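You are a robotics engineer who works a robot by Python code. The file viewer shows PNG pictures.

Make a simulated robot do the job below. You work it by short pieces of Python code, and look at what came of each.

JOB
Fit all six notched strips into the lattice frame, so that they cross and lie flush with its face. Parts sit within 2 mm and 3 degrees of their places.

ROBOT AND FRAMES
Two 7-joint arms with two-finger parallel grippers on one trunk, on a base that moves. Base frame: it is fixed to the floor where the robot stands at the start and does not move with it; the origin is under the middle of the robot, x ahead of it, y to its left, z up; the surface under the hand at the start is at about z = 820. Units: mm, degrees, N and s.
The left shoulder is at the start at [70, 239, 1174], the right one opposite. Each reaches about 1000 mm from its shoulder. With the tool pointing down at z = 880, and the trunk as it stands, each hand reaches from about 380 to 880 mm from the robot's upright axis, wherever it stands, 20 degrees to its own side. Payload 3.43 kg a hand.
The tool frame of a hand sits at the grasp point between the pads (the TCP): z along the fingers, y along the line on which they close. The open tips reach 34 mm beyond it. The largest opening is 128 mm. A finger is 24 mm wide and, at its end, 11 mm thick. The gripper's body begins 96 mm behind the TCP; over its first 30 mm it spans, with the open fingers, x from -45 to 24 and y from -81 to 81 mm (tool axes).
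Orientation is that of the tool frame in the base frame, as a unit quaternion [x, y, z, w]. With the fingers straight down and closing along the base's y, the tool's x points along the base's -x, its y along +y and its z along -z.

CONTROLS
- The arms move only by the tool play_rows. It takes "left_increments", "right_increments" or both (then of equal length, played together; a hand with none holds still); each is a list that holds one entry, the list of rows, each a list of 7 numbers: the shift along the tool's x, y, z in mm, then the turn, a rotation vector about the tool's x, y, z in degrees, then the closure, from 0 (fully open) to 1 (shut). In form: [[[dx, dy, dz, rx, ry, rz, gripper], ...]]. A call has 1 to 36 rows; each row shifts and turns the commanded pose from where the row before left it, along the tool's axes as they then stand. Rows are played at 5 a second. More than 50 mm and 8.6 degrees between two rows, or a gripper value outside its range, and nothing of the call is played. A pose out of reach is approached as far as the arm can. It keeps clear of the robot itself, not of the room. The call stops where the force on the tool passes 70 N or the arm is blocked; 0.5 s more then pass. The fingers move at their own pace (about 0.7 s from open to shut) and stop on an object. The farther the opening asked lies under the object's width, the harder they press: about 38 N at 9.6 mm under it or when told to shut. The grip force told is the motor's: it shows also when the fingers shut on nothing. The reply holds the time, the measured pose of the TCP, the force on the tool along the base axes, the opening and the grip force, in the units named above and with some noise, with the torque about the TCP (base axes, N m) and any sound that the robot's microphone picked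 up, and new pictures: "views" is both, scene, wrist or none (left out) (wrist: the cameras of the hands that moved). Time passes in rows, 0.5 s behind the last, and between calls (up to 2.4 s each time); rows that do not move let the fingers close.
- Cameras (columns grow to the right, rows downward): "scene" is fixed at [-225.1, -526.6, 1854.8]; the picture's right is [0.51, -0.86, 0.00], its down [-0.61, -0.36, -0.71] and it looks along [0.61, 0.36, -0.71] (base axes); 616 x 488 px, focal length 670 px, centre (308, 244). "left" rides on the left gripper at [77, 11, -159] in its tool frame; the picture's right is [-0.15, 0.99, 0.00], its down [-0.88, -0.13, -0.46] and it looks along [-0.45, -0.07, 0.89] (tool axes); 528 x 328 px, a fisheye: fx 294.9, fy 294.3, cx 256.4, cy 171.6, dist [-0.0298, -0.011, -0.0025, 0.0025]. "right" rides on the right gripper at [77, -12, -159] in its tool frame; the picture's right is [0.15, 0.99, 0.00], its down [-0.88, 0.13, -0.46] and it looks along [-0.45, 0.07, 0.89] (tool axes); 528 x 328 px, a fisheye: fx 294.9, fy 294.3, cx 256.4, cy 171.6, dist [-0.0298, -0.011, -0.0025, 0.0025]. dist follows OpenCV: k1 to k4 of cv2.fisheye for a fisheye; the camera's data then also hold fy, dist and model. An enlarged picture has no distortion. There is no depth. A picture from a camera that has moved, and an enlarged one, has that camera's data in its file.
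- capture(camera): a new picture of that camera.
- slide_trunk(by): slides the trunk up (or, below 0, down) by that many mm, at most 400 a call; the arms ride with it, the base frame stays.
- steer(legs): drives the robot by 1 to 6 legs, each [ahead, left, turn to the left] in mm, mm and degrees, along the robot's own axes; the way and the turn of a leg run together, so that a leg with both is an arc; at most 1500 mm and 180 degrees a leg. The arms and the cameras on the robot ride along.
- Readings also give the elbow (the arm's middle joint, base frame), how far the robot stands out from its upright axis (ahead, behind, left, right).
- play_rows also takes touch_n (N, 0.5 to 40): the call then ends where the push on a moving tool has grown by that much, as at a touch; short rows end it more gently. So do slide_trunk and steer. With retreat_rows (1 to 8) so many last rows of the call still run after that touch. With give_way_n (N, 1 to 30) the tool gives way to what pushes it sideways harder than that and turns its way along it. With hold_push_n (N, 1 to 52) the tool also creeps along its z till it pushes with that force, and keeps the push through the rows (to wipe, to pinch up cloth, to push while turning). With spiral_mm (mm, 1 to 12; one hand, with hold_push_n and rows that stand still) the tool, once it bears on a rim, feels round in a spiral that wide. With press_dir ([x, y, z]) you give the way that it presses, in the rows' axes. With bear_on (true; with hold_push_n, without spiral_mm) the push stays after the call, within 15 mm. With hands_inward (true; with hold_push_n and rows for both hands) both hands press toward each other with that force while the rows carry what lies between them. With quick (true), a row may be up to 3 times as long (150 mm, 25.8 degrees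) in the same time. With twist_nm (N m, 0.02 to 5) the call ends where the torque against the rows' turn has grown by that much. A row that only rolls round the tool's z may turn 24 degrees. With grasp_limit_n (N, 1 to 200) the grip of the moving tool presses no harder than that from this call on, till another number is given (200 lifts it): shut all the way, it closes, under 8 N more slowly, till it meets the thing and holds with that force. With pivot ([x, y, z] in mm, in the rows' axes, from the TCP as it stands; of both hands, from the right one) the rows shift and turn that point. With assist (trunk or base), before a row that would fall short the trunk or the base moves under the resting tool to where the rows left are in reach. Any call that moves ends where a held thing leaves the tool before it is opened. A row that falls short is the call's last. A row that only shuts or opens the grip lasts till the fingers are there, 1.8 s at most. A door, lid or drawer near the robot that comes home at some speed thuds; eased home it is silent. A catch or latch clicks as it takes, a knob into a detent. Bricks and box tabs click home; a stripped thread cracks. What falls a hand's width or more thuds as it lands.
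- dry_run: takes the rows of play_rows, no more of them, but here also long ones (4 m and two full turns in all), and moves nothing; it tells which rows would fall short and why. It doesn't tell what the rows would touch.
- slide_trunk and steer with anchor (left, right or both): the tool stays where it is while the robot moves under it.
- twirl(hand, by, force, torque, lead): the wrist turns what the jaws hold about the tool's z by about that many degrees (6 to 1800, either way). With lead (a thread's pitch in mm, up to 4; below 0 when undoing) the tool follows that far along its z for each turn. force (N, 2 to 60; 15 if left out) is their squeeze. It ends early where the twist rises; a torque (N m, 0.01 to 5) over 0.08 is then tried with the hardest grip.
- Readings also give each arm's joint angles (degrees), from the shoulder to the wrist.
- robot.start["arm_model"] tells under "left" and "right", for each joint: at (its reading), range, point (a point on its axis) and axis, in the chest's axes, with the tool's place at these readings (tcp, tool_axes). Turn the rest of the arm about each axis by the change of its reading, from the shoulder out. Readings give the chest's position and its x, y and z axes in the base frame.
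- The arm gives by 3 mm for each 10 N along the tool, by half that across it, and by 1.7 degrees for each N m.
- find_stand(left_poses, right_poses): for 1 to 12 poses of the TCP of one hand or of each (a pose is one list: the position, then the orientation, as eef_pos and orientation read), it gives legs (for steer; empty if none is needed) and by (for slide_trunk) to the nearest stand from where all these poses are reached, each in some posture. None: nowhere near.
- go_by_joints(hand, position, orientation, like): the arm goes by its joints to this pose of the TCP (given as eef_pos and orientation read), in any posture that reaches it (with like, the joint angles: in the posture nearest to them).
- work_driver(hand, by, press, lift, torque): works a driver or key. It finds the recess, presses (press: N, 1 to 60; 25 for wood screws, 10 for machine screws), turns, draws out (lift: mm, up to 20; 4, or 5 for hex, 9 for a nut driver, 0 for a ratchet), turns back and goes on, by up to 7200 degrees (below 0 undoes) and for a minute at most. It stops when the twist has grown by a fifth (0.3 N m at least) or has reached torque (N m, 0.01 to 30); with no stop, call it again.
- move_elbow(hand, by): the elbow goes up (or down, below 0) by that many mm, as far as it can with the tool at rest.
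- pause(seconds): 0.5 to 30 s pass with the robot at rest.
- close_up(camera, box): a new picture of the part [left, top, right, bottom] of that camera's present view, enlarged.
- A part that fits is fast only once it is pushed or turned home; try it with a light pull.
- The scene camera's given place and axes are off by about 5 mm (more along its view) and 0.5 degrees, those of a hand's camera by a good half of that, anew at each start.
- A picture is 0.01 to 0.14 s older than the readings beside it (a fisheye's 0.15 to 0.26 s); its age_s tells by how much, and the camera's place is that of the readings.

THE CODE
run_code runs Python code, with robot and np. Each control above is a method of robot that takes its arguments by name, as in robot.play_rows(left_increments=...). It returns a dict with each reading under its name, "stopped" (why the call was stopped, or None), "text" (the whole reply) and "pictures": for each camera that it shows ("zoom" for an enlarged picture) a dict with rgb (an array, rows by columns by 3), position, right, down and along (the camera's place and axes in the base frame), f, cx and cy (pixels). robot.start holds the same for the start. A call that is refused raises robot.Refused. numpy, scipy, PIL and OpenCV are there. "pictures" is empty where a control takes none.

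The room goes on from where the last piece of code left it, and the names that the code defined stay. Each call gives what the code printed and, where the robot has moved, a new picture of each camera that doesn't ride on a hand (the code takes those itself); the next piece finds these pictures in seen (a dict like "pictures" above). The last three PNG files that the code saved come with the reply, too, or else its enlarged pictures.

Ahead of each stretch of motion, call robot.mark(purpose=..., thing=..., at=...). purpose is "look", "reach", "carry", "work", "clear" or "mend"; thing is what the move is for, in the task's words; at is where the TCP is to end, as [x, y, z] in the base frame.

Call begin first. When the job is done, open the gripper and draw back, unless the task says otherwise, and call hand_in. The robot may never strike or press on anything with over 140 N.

Request:
begin()

```text
The code runs in /workdir/runs/start0.
time_s: 0.0
left_eef_pos: [523.0, 19.8, 1158.6]
left_orientation: [-0.001, 1.0, -0.001, 0.0]
left_ft_force: [-0.7, 0.3, -0.5]
left_wrist_torque: [0.0, 0.02, 0.02]
left_width: 128.3
left_grip_force: 0.1
left_joint angles: [110.6, 18.7, -82.0, 100.2, -68.0, 100.3, -95.1]
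left_elbow: [456.0, 348.0, 1324.4]
right_eef_pos: [453.2, -398.1, 1084.0]
right_orientation: [-0.001, 1.0, 0.0, 0.0]
right_ft_force: [0.6, -0.1, 0.4]
right_wrist_torque: [0.02, -0.03, 0.01]
right_width: 127.9
right_grip_force: 0.0
right_joint angles: [-21.1, 121.9, 26.6, 121.9, -63.5, 76.4, -138.0]
right_elbow: [179.8, -594.9, 1383.9]
trunk travel left (down, up): [-654.0, 286.0]
robot x, y, heading: [0.6, -3.1, 0.1]
stands out: [571.0, 299.0, 410.0, 685.0]
chest position: [4.0, -2.1, 1172.7]
chest axes: [[1.0, 0.0, -0.0035], [0.0, 1.0, 0.0014], [0.0035, -0.0014, 1.0]]
at 0 s; pictures: scene
```

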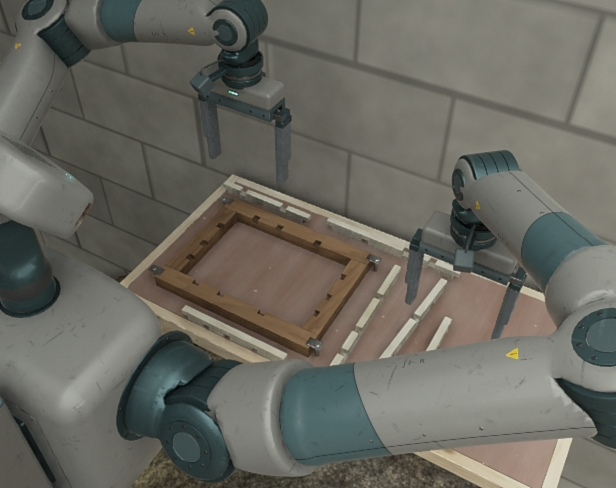

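```python
from PIL import Image
import cv2, json
print(robot.start.keys())
def save(p,name,scale=1):
    im=Image.fromarray(p['rgb'])
    if scale!=1: im=im.resize((int(im.width*scale),int(im.height*scale)),Image.LANCZOS)
    im.save(name)
L0=robot.capture(camera='left'); R0=robot.capture(camera='right')
print(L0['text'])
for k,v in L0['pictures'].items():
    print(k,{a:(b if a!='rgb' else b.shape) for a,b in v.items()})
save(L0['pictures']['left'],'l0.png',2); save(R0['pictures']['right'],'r0.png',2)
z=robot.close_up(camera='scene',box=[120,160,480,400])
print({a:(b if a!='rgb' else b.shape) for a,b in z['pictures']['zoom'].items()})
save(z['pictures']['zoom'],'z0.png')
print(robot.start['arm_model'])
```

```text
dict_keys(['stopped', 'text', 'time_s', 'left_eef_pos', 'left_orientation', 'left_ft_force', 'left_wrist_torque', 'left_width', 'left_grip_force', 'left_joint angles', 'left_elbow', 'right_eef_pos', 'right_orientation', 'right_ft_force', 'right_wrist_torque', 'right_width', 'right_grip_force', 'right_joint angles', 'right_elbow', 'trunk travel left (down, up)', 'robot x, y, heading', 'stands out', 'chest position', 'chest axes', 'pictures', 'arm_model'])
taken
left {'position': array([ 445.4,   31.2, 1316.2]), 'right': array([0.1449, 0.9894, 0.0016]), 'down': array([ 0.8801, -0.1296,  0.4567]), 'along': array([ 0.4521, -0.0648, -0.8896]), 'f': 294.9, 'cx': 256.4, 'cy': 171.6, 'fy': 294.3, 'dist': array([-0.0298, -0.011 , -0.0025,  0.0025]), 'model': 'fisheye', 'age_s': 0.198, 'rgb': (328, 528, 3)}
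{'position': array([-225.1, -526.6, 1854.8]), 'right': array([ 0.5067, -0.8621,  0.    ]), 'down': array([-0.6081, -0.3574, -0.7089]), 'along': array([ 0.6111,  0.3592, -0.7054]), 'f': 1147.1, 'cx': 321.7, 'cy': 182.4, 'age_s': 0.022, 'rgb': (488, 616, 3)}
{'left': {'at': [110.58, 18.75, -82.02, 100.23, -68.04, 100.25, -95.07], 'range': [[-66.0, 170.0], [-23.0, 147.0], [-147.0, 147.0], [2.0, 144.0], [-164.0, 164.0], [-115.0, 115.0], [-172.0, 172.0]], 'point': [[65.8, 164.9, 0.4], [65.8, 241.1, 0.3], [179.6, 282.4, 43.4], [453.2, 348.4, 152.0], [492.5, 247.7, 183.6], [512.4, 23.5, 225.0], [512.8, 23.4, 170.0]], 'axis': [[0.0, -1.0, 0.0014], [-0.3549, 0.0013, 0.9349], [-0.8853, -0.3219, -0.3356], [0.3931, -0.1328, -0.9098], [-0.0871, 0.9797, -0.1806], [0.996, 0.0897, 0.0063], [-0.0065, 0.0021, 1.0]], 'slides': [False, False, False, False, False, False, False], 'tcp': [513.9, 23.0, -11.0], 'tool_axes': [[-1.0, -0.0013, -0.0065], [-0.0013, 1.0, -0.0021], [0.0065, -0.0021, -1.0]]}, 'right': {'at': [-21.08, 121.92, 26.61, 121.95, -63.49, 76.42, -137.99], 'range': [[-66.0, 170.0], [-23.0, 147.0], [-147.0, 147.0], [2.0, 144.0], [-164.0, 164.0], [-115.0, 115.0], [-172.0, 172.0]], 'point': [[65.8, -161.7, 0.8], [65.8, -237.8, 0.9], [90.1, -346.8, 64.6], [178.3, -593.4, 214.2], [278.2, -542.8, 203.7], [444.0, -394.1, 150.7], [444.3, -394.2, 95.7]], 'axis': [[0.0, -1.0, 0.0014], [-0.9343, 0.0005, 0.3564], [0.1884, -0.8481, 0.4952], [-0.148, 0.474, 0.868], [0.7241, 0.6497, -0.2313], [-0.6688, 0.7434, -0.0058], [0.0065, -0.0019, -1.0]], 'slides': [False, False, False, False, False, False, False], 'tcp': [445.5, -394.6, -85.3], 'tool_axes': [[-1.0, 0.0005, -0.0065], [0.0005, 1.0, -0.0019], [0.0065, -0.0019, -1.0]]}}
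at 0 s; pictures: l0.png, r0.png, z0.png
```

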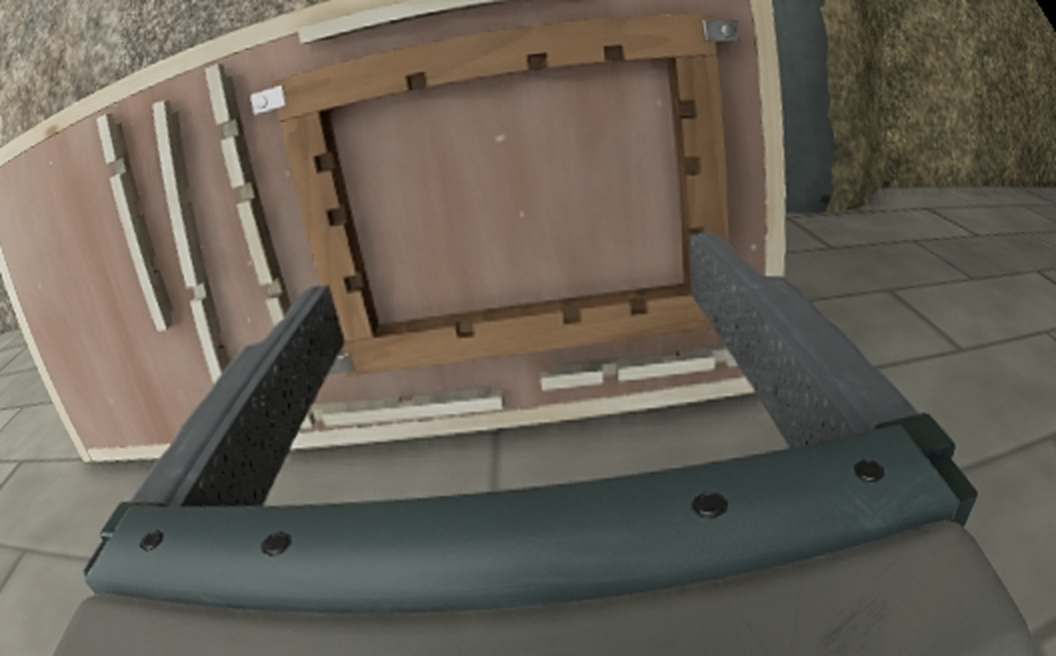

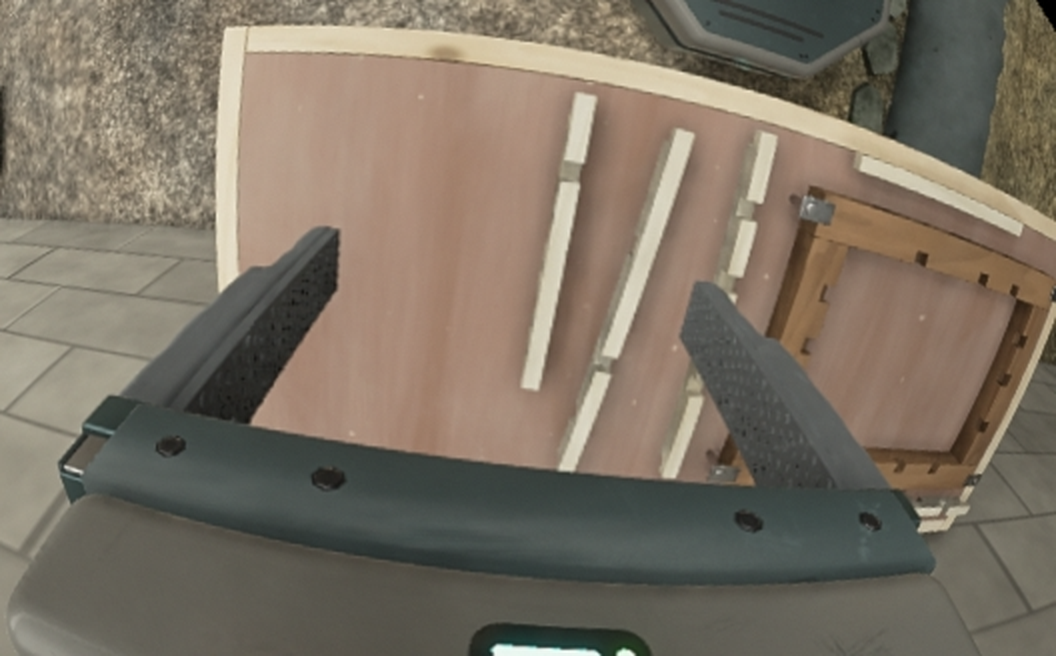

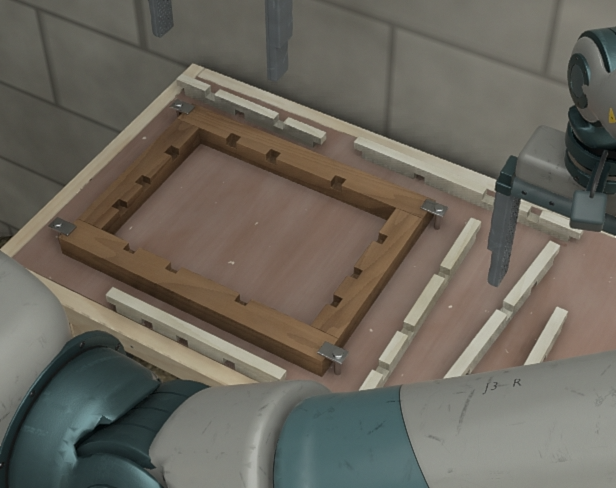

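```python
Z={}
def zoom(cam,box,name,scale=2):
    z=robot.close_up(camera=cam,box=box)['pictures']['zoom']
    Z[name]=z
    save(z,name+'.png',scale)
    return z
zoom('scene',[215,165,325,252],'sA')
zoom('scene',[320,195,470,314],'sB')
zoom('scene',[170,280,300,383],'sC')
```

```text
at 0 s; pictures: sA.png, sB.png, sC.png
```

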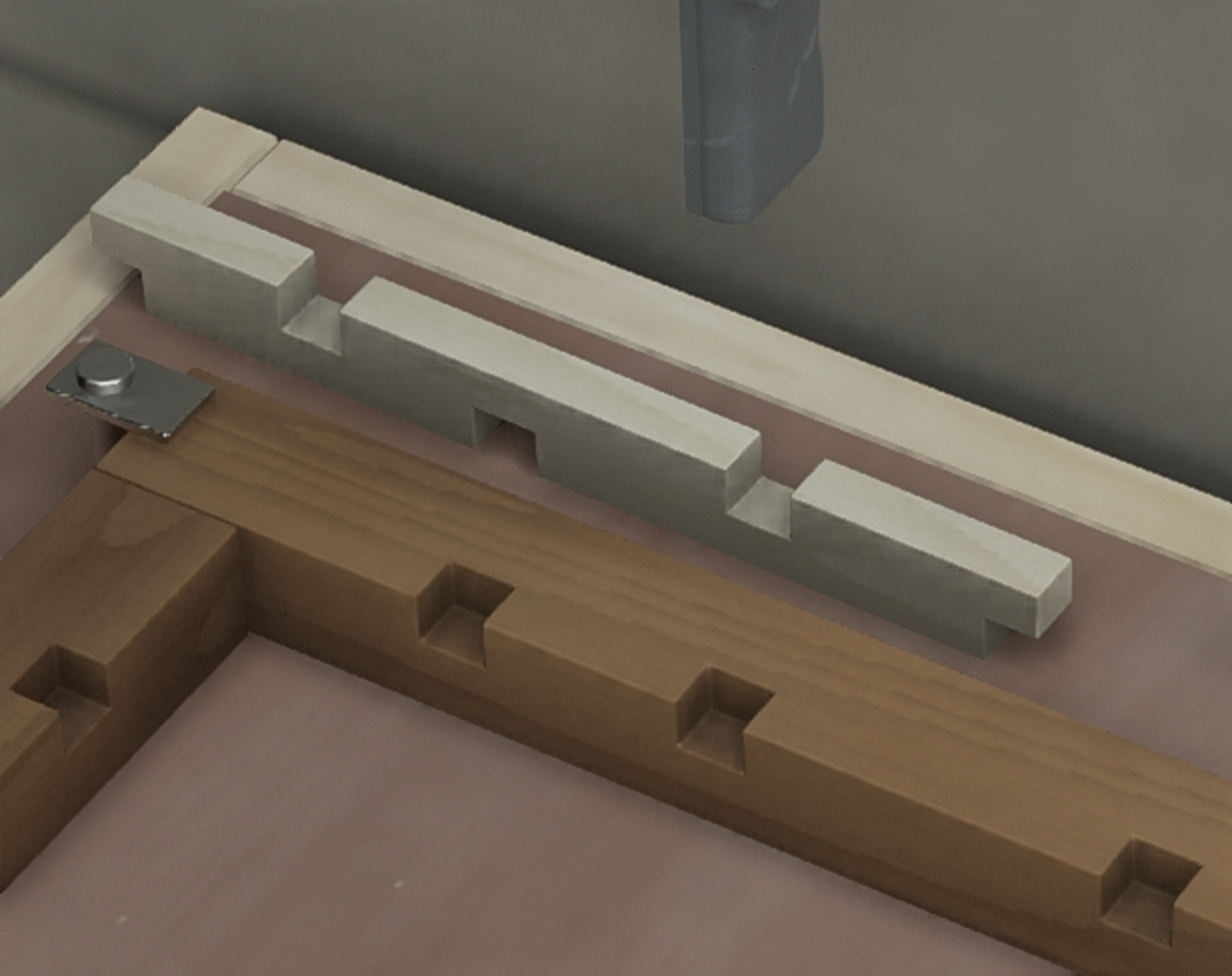

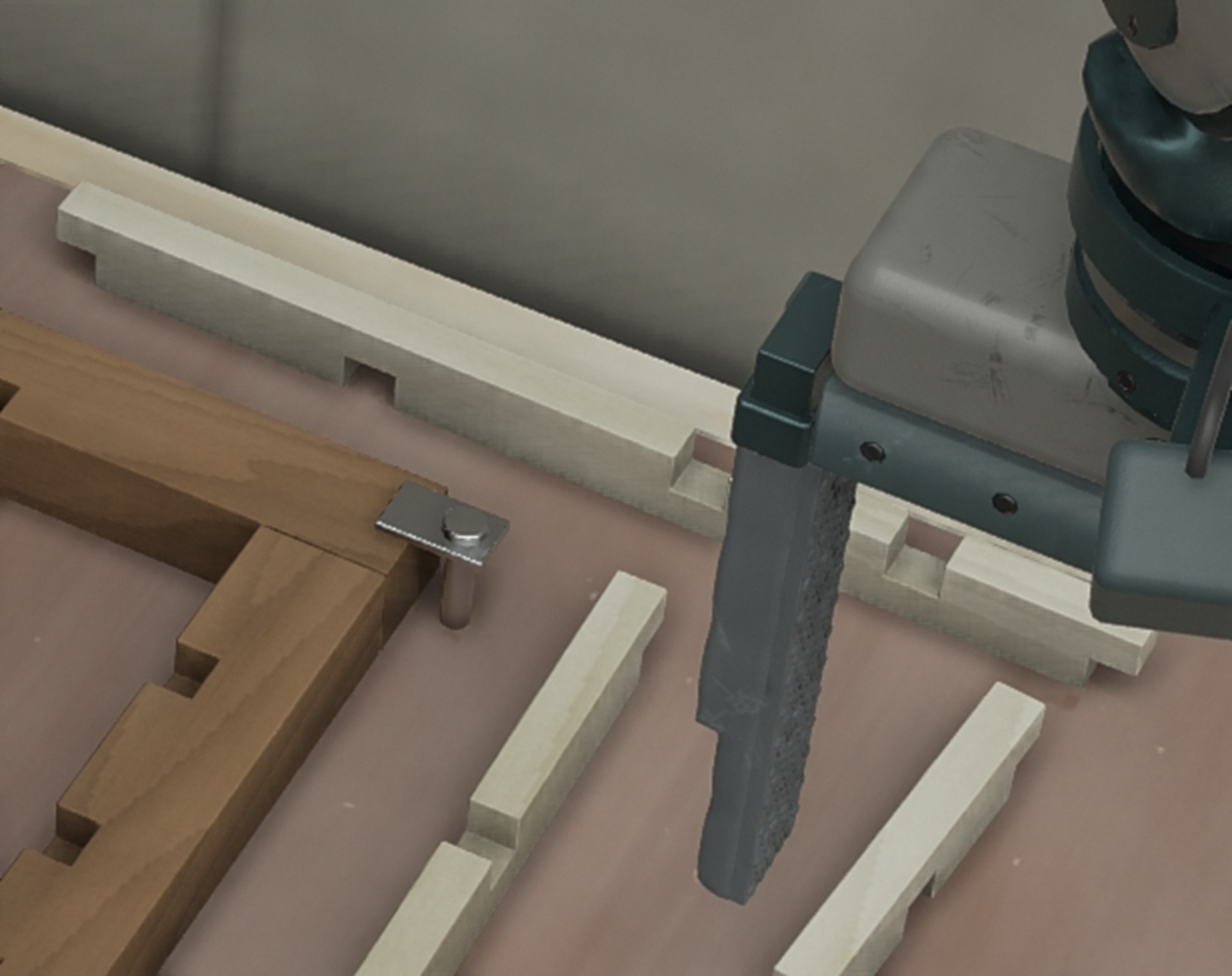

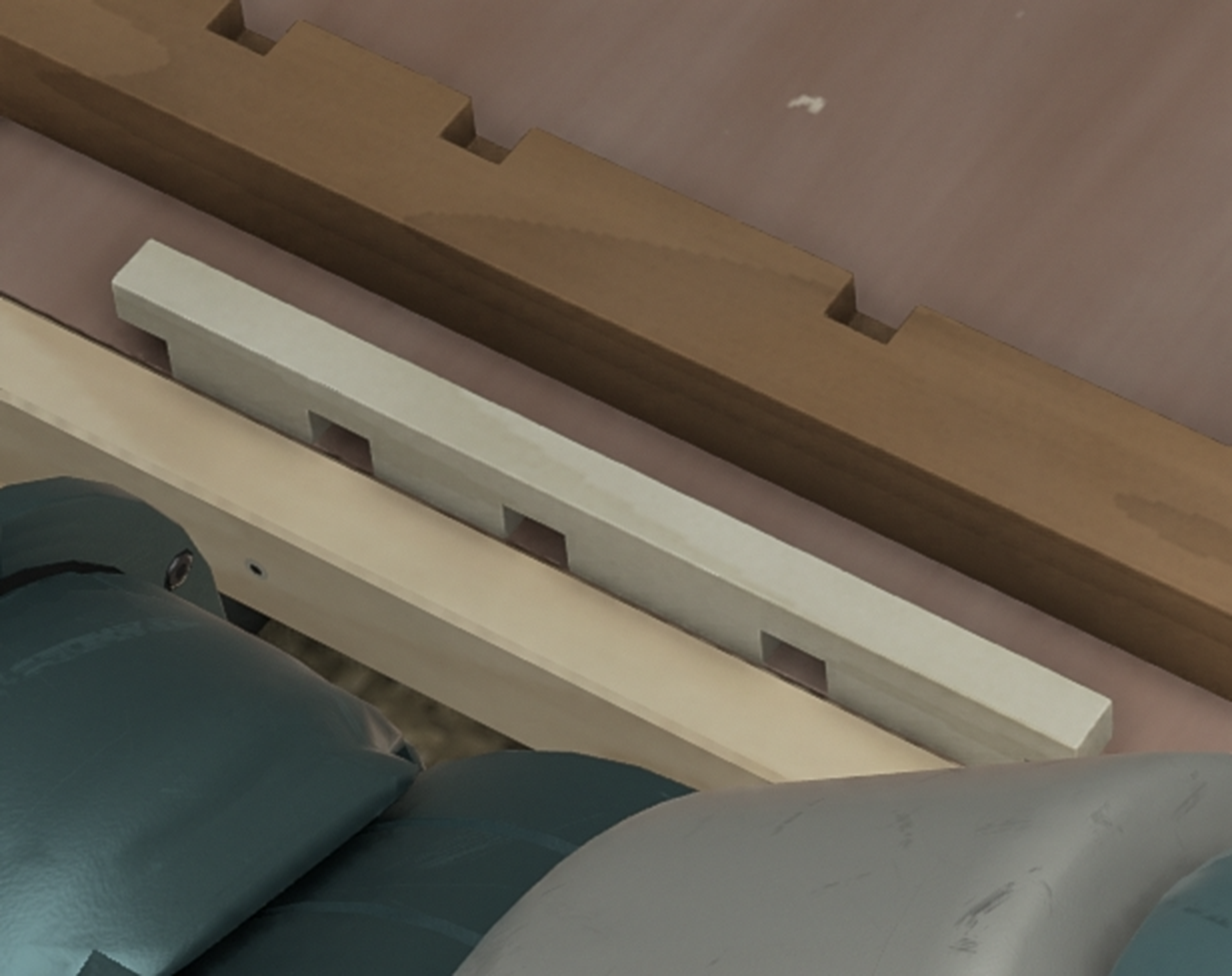

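```python
zoom('scene',[315,255,465,374],'sD')
zoom('scene',[140,190,280,301],'sE')
zoom('scene',[240,225,400,352],'sF')
```

```text
at 0 s; pictures: sD.png, sE.png, sF.png
```

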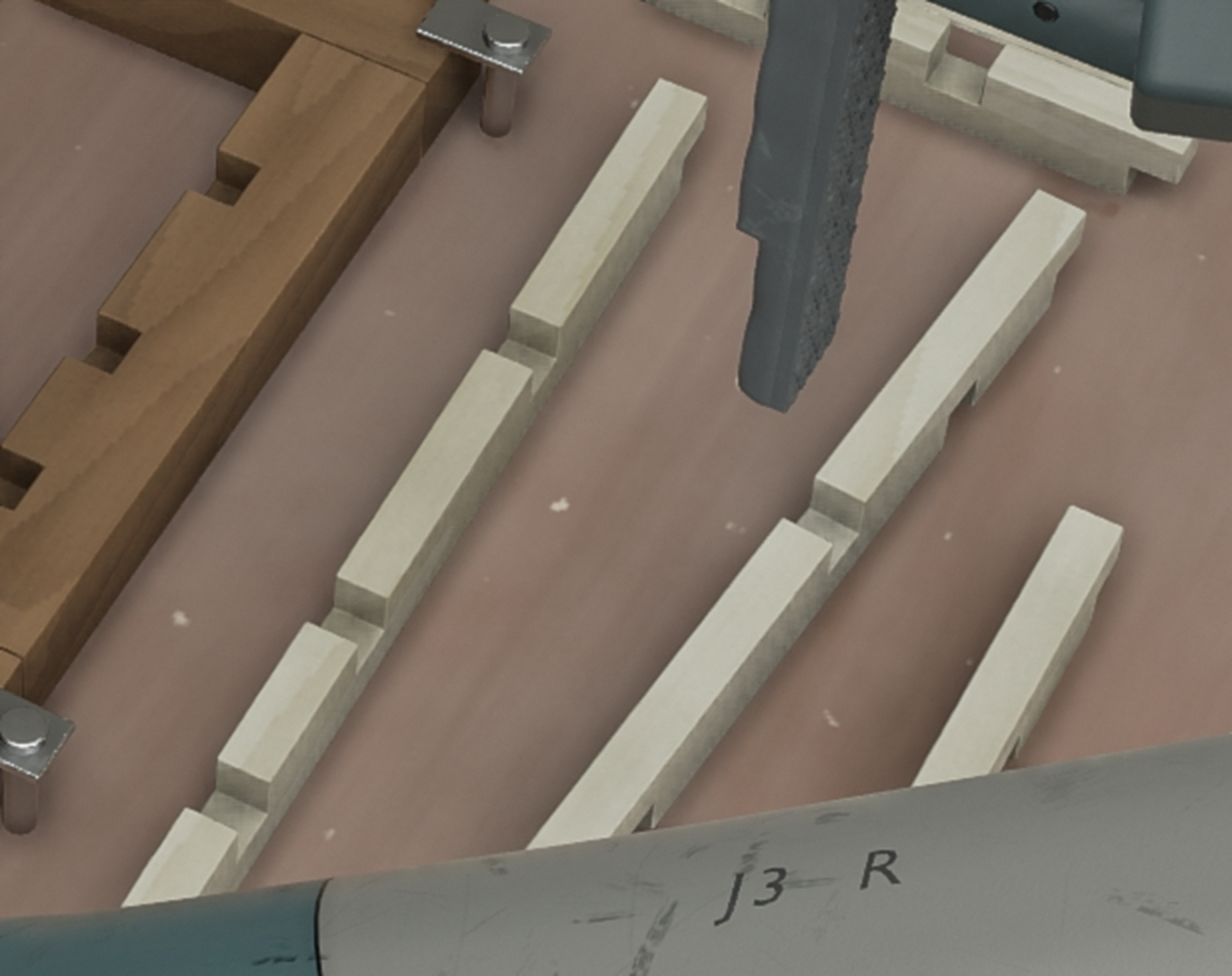

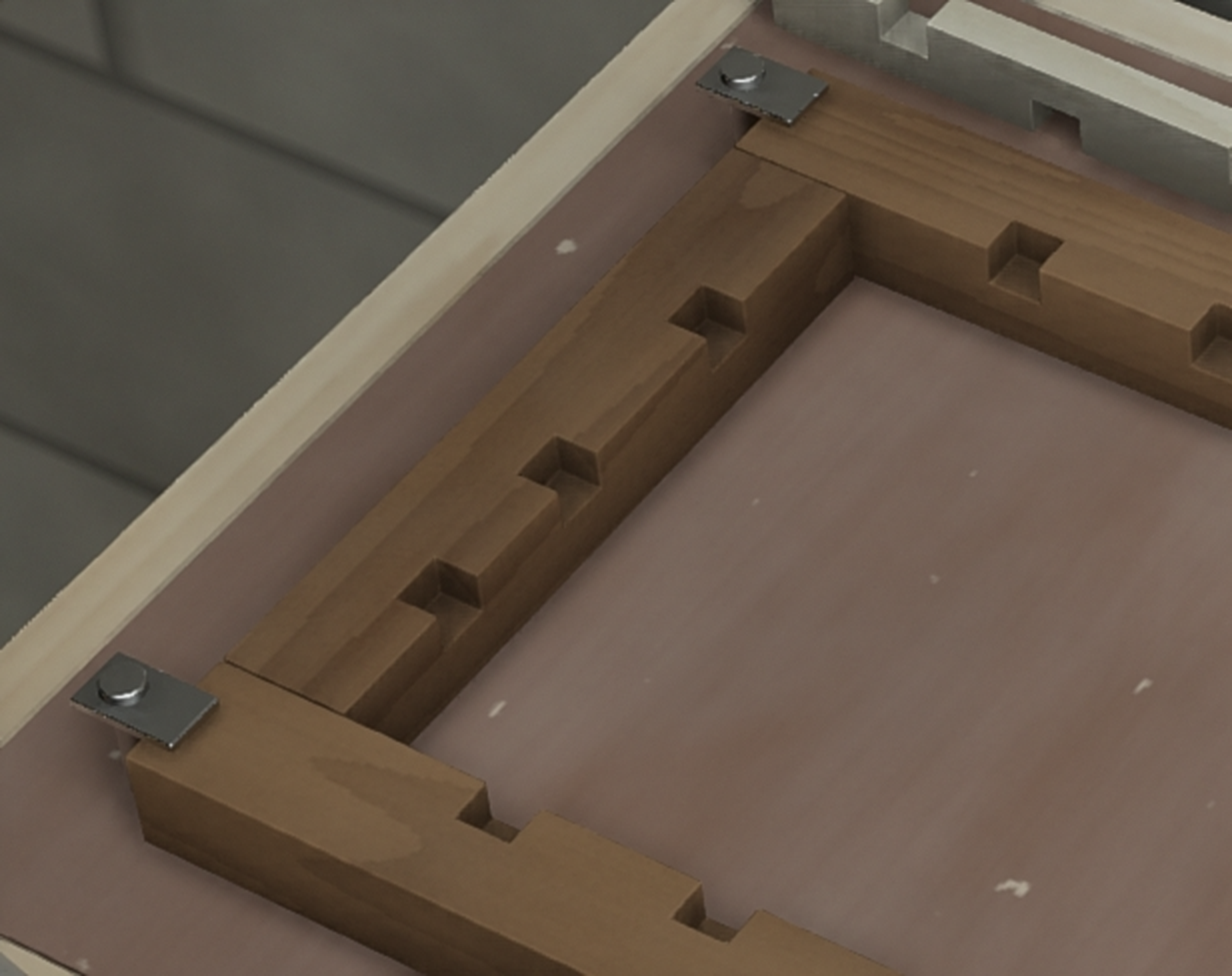

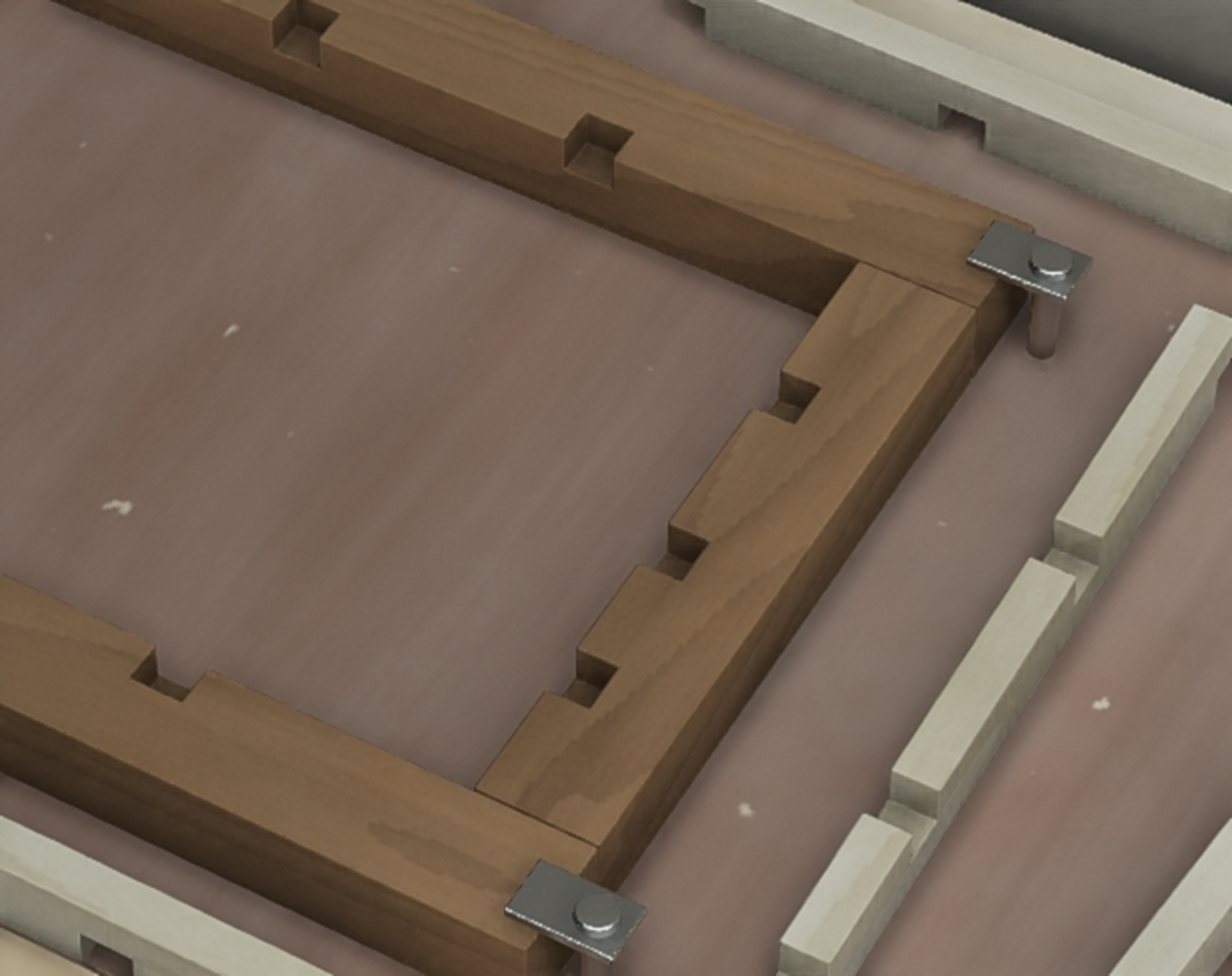

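```python
a=zoom('left',[120,0,390,200],'lA')
b=zoom('left',[20,20,190,200],'lB')
c=zoom('right',[240,30,420,250],'rA')
for z in (a,b,c): print({k:(v if k!='rgb' else v.shape) for k,v in z.items()})
```

```text
{'position': array([ 445.4,   31.2, 1316.2]), 'right': array([0.1449, 0.9894, 0.0016]), 'down': array([ 0.8801, -0.1296,  0.4567]), 'along': array([ 0.4521, -0.0648, -0.8896]), 'f': 452.4, 'cx': 267.2, 'cy': 408.5, 'age_s': 0.198, 'rgb': (528, 528, 3)}
{'position': array([ 445.4,   31.2, 1316.2]), 'right': array([0.1449, 0.9894, 0.0016]), 'down': array([ 0.8801, -0.1296,  0.4567]), 'along': array([ 0.4521, -0.0648, -0.8896]), 'f': 498.5, 'cx': 642.6, 'cy': 437.7, 'age_s': 0.198, 'rgb': (528, 528, 3)}
{'position': array([ 377.1, -408.6, 1242.8]), 'right': array([-1.466e-01,  9.892e-01, -4.000e-04]), 'down': array([0.8806, 0.1307, 0.4555]), 'along': array([ 0.4506,  0.0664, -0.8902]), 'f': 572.7, 'cx': 79.8, 'cy': 349.2, 'age_s': 0.214, 'rgb': (528, 528, 3)}
at 0 s; pictures: lA.png, lB.png, rA.png
```

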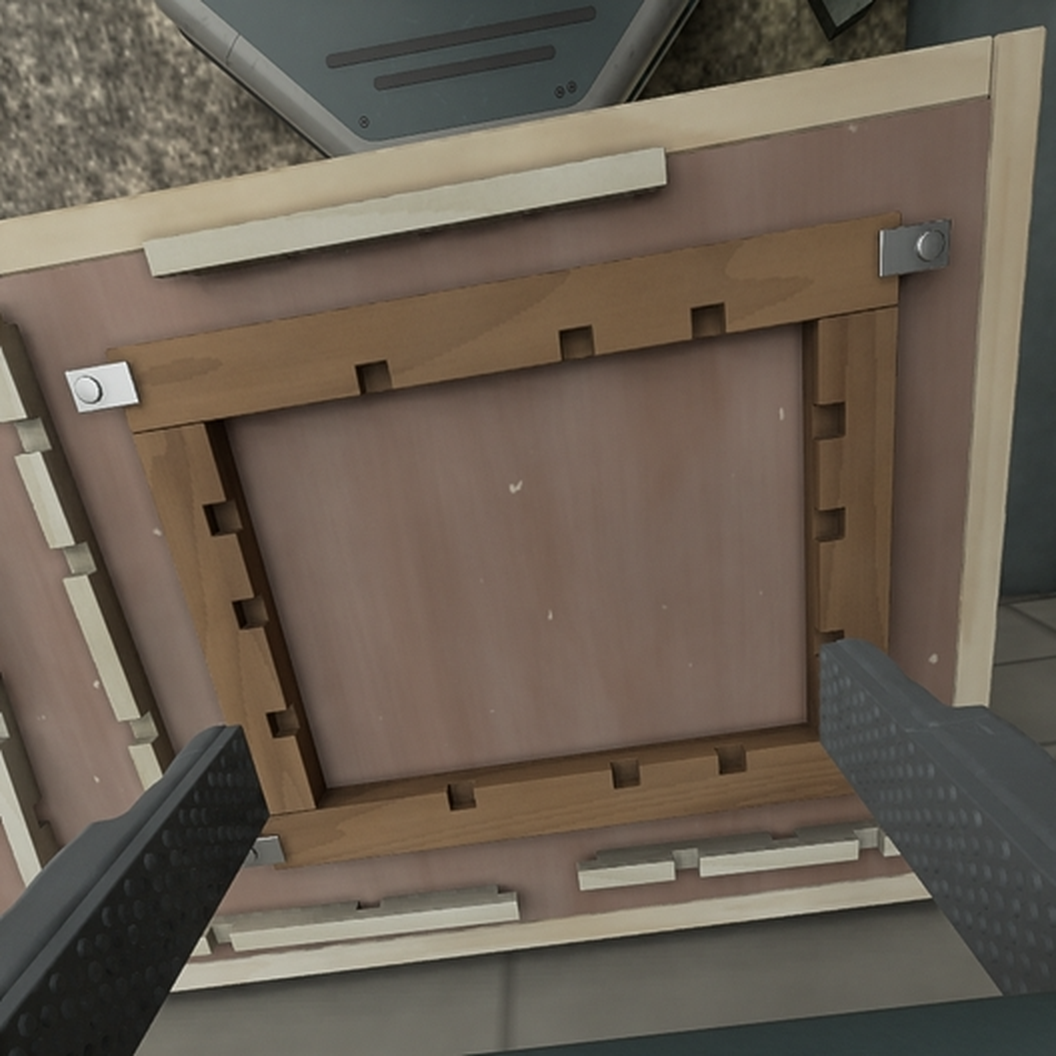

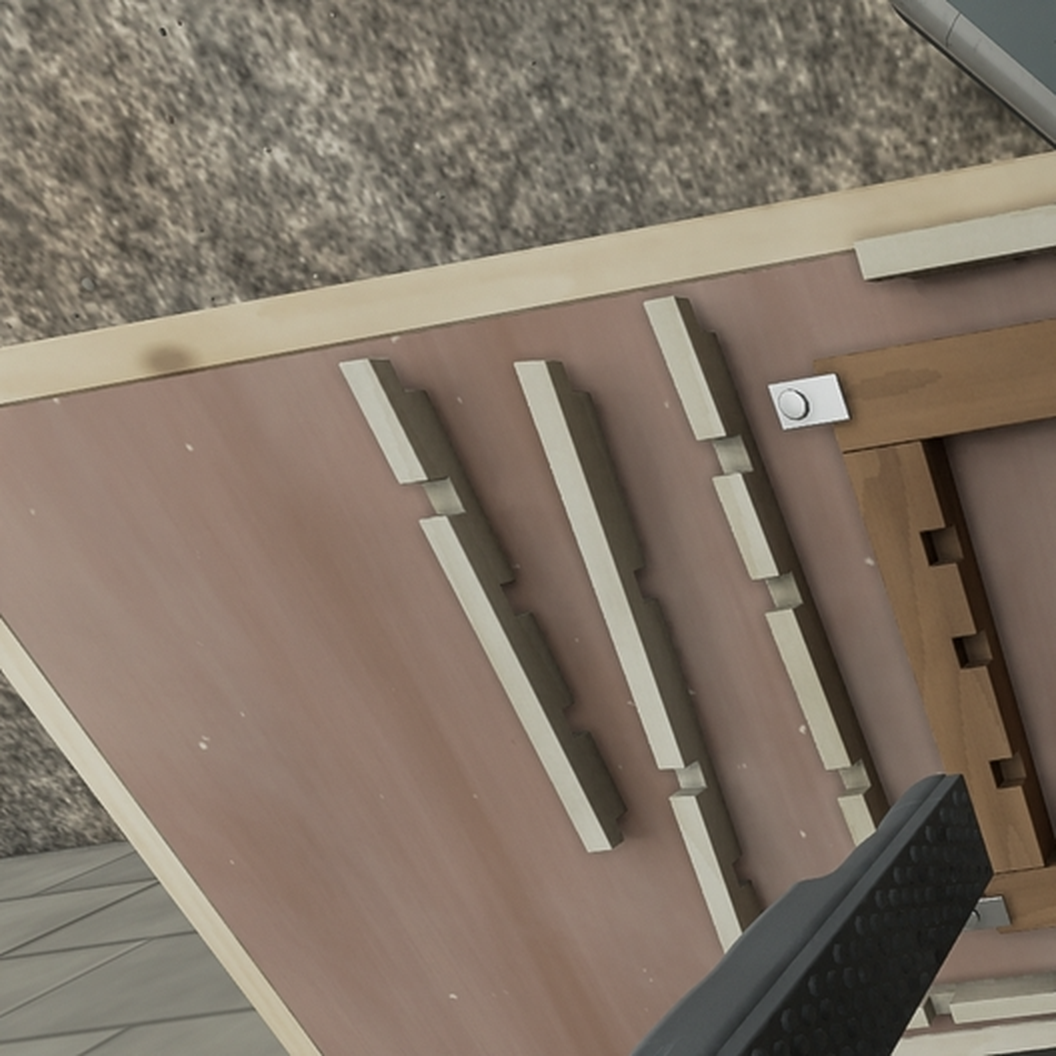

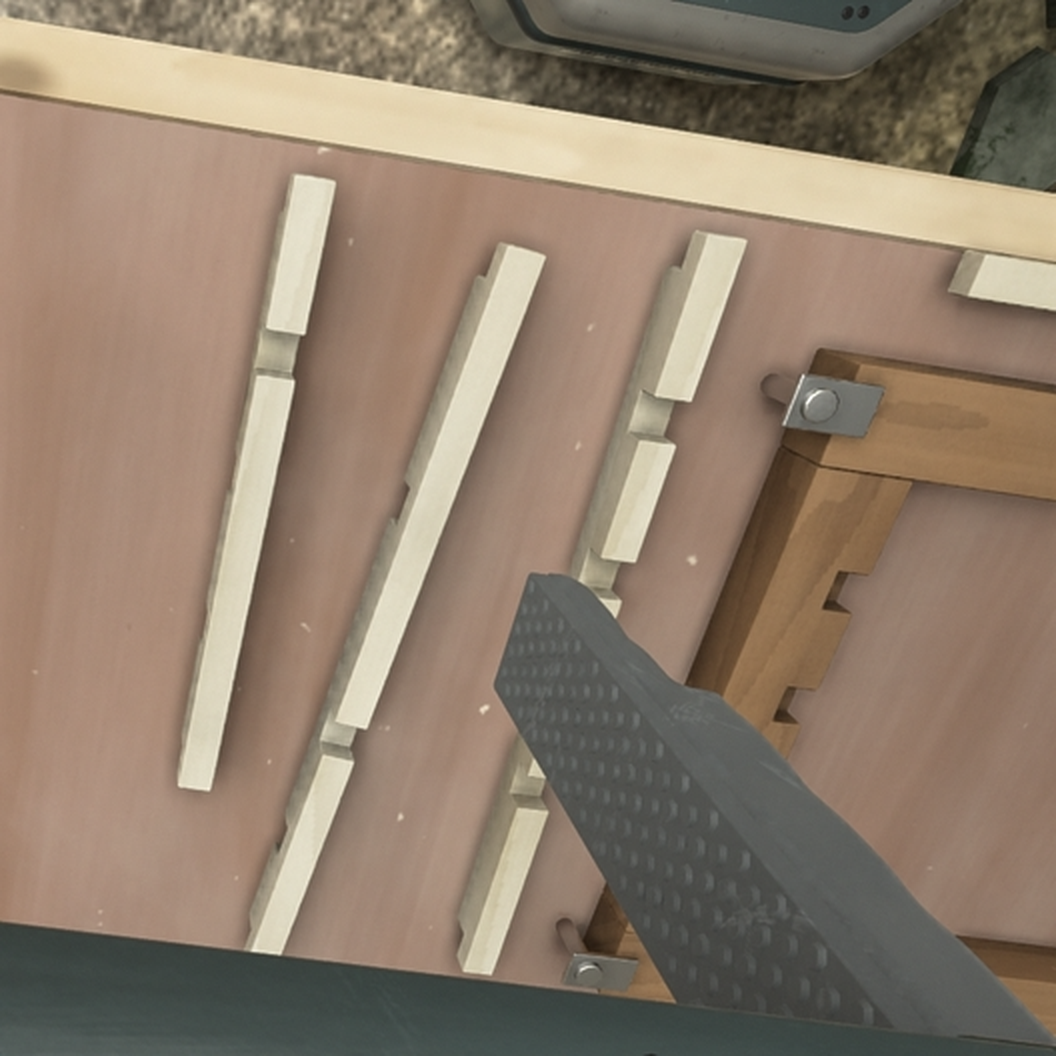

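```python
from scipy.spatial.transform import Rotation as Rot
from scipy.optimize import least_squares
def ray(p,u,v,scale=2):
    u=(u+0.5)/scale-0.5; v=(v+0.5)/scale-0.5
    d=p['along']+p['right']*(u-p['cx'])/p['f']+p['down']*(v-p['cy'])/p['f']
    return np.array(p['position'],float), d/np.linalg.norm(d)
def bp(n,u,v,z):
    o,d=ray(Z[n],u,v); return o+d*(z-o[2])/d[2]
def tri(*obs):
    A=np.zeros((3,3));b=np.zeros(3);rs=[]
    for n,u,v in obs:
        o,d=ray(Z[n],u,v);M=np.eye(3)-np.outer(d,d);A+=M;b+=M@o;rs.append((o,M))
    x=np.linalg.solve(A,b)
    return x.round(1),[round(float(np.linalg.norm(M@(x-o))),1) for o,M in rs]
np.set_printoptions(suppress=True,precision=2,linewidth=160)
print('inner near right',tri(('lA',204,424),('rA',912,481),('sF',476,788)))
print('inner far right',tri(('lA',316,808),('sF',861,262)))
print('inner near left',tri(('lA',819,319),('sE',346,714)))
print('D near',tri(('lB',643,301),('rA',696,231)),tri(('lB',673,296),('rA',747,239)))
print('E near',tri(('lB',514,362),('rA',500,243)),tri(('lB',545,361),('rA',546,254)))
print('F near',tri(('lB',339,363),('rA',292,174)),tri(('lB',368,359),('rA',336,180)))
print('F far',tri(('lB',587,852),('rA',180,788),('sD',1123,527)),tri(('lB',611,849),('rA',211,791),('sD',1073,505)))
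print('spot',tri(('lA',516,487),('sE',1013,887)),tri(('lB',869,562),('rA',692,560),('sD',180,618)),tri(('lB',802,729),('rA',484,709),('sD',560,505)))
```

```text
inner near right (array([ 451.2, -124.2,  847.3]), [4.1, 4.4, 7.7])
inner far right (array([ 649.4, -120.8,  859.9]), [4.0, 4.0])
inner near left (array([447.4, 166.6, 849. ]), [6.1, 6.1])
D near (array([ 384.6, -229.3,  837.6]), [0.9, 0.9]) (array([ 384.8, -214. ,  841.8]), [0.5, 0.5])
E near (array([ 397.8, -292.5,  839.1]), [0.6, 0.6]) (array([ 399.2, -277.5,  841.8]), [0.1, 0.1])
F near (array([ 387.6, -364.5,  841.1]), [0.5, 0.5]) (array([ 387.7, -350.5,  842.3]), [0.1, 0.1])
F far (array([ 614.9, -360. ,  847.3]), [1.9, 5.4, 6.6]) (array([ 615.3, -347.3,  846.6]), [2.0, 5.3, 6.4])
spot (array([500.3,  17.8, 825.6]), [6.1, 6.1]) (array([ 498.9, -175.2,  819.5]), [3.7, 5.0, 8.2]) (array([ 574.1, -237.7,  821. ]), [2.8, 5.6, 7.9])
at 0 s; pictures: none, as the robot has not moved
```

```python
zt=848
for nm,pts in {'near':[(204,424),(358,397),(390,391),(561,362),(594,357),(692,340),(725,334),(819,319)],
 'far':[(316,808),(448,786),(474,782),(612,762),(638,758),(719,747),(745,743)],
 'right':[(204,424),(227,503),(235,530),(255,597),(263,623),(287,708),(294,730),(316,808)],
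 'left':[(819,319),(818,405),(818,433),(818,510),(818,538),(820,633)],
 'pocket':[(356,365),(388,359),(560,329),(593,323),(692,307),(724,301),(204,507),(845,400)],
 'outer':[(107,350),(900,211),(132,433),(897,305)]}.items():
    print(nm); print(np.array([bp('lA',u,v,zt)[:2] for u,v in pts]).T)
def along(n,pts,z):
    P=np.array([bp(n,u,v,z) for u,v in pts]); d=P[-1]-P[0];L=np.linalg.norm(d);d/=L
    print(n,P[0],P[-1],(P-P[0])@d)
along('sA',[(91,210),(279,287),(343,312),(724,470),(793,497),(1036,596)],842)
along('sA',[(146,316),(473,445),(538,472),(984,657)],820)
along('sA',[(1036,596),(1072,560)],842)
along('sB',[(58,207),(673,457),(888,543),(947,567),(1139,645)],842)
along('sB',[(96,284),(344,385),(395,406),(1086,685)],820)
along('sC',[(112,283),(1076,751)],842)
along('sC',[(117,315),(166,340),(309,409),(369,440),(501,504),(564,535),(761,630),(826,663)],831)
along('lA',[(143,242),(665,148)],842)
along('lA',[(152,276),(667,184)],842)
along('rA',[(696,231),(657,396),(643,438),(604,558),(521,808),(465,971)],842)
along('rA',[(500,243),(337,723),(324,756),(253,948)],842)
along('rA',[(292,174),(266,329),(257,374),(180,788)],842)
along('lB',[(427,392),(514,583),(528,614),(573,705),(586,732),(626,815)],820)
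along('sD',[(1086,213),(866,501),(831,546)],842)
along('sD',[(1050,308),(975,405),(943,445),(651,828)],820)
```

```text
near
[[ 452.43  451.67  451.35  450.93  451.09  450.7   450.46  450.62]
 [-128.02  -52.91  -37.5    43.32   58.65  103.85  118.92  161.42]]
far
[[ 658.79  656.09  655.77  654.86  654.55  654.48  654.17]
 [-127.25  -49.09  -33.96   45.21   59.95  105.42  119.91]]
right
[[ 452.43  488.64  501.67  535.54  549.33  596.9   609.99  658.79]
 [-128.02 -127.91 -127.8  -127.43 -127.16 -127.39 -127.02 -127.25]]
left
[[450.62 486.45 498.75 534.32 547.92 597.12]
 [161.42 160.85 160.81 160.69 160.64 161.52]]
pocket
[[ 438.41  438.13  437.55  437.35  437.52  437.25  488.82  486.12]
 [ -50.7   -35.51   44.64   59.79  104.72  119.13 -139.71  173.43]]
outer
[[ 415.82  414.3   451.26  450.12]
 [-162.4   196.26 -163.22  196.25]]
sA [724.72 263.64 842.  ] [722.23  31.64 842.  ] [  0.    48.27  64.24 158.46 174.81 232.02]
sA [722.71 250.36 820.  ] [721.87  43.6  820.  ] [  0.    82.36  98.6  206.76]
sA [722.23  31.64 842.  ] [735.03  30.82 842.  ] [ 0.   12.82]
sB [738.23  -9.08 842.  ] [ 734.74 -320.92  842.  ] [  0.   183.61 243.74 259.98 311.86]
sB [737.48 -21.89 820.  ] [ 735.79 -309.95  820.  ] [  0.    76.24  91.6  288.07]
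sC [370.78 109.13 842.  ] [ 372.45 -123.42  842.  ] [  0.   232.55]
sC [370.99 109.82 831.  ] [371.77 -65.45 831.  ] [  0.    12.83  49.13  64.47  97.12 112.57 159.76 175.28]
lA [ 376.95 -133.82  842.  ] [376.51  98.18 842.  ] [  0. 232.]
lA [ 390.   -134.23  842.  ] [389.34  98.02 842.  ] [  0.   232.26]
rA [ 385.4  -231.43  842.  ] [ 695.22 -223.72  842.  ] [  0.    52.94  67.71 112.72 222.9  309.92]
rA [ 398.27 -293.43  842.  ] [ 696.36 -319.92  842.  ] [  0.   182.57 198.24 299.27]
rA [ 388.1  -364.68  842.  ] [ 619.31 -364.64  842.  ] [  0.    47.98  63.07 231.21]
lB [ 400.86 -349.68  820.  ] [ 608.79 -353.18  820.  ] [  0.    83.97  98.96 145.78 160.43 207.95]
sD [ 703.96 -308.31  842.  ] [ 575.69 -296.63  842.  ] [  0.   112.14 128.8 ]
sD [ 689.87 -307.91  820.  ] [ 496.95 -289.58  820.  ] [  0.    38.79  54.58 193.78]
at 0 s; pictures: none, as the robot has not moved
```

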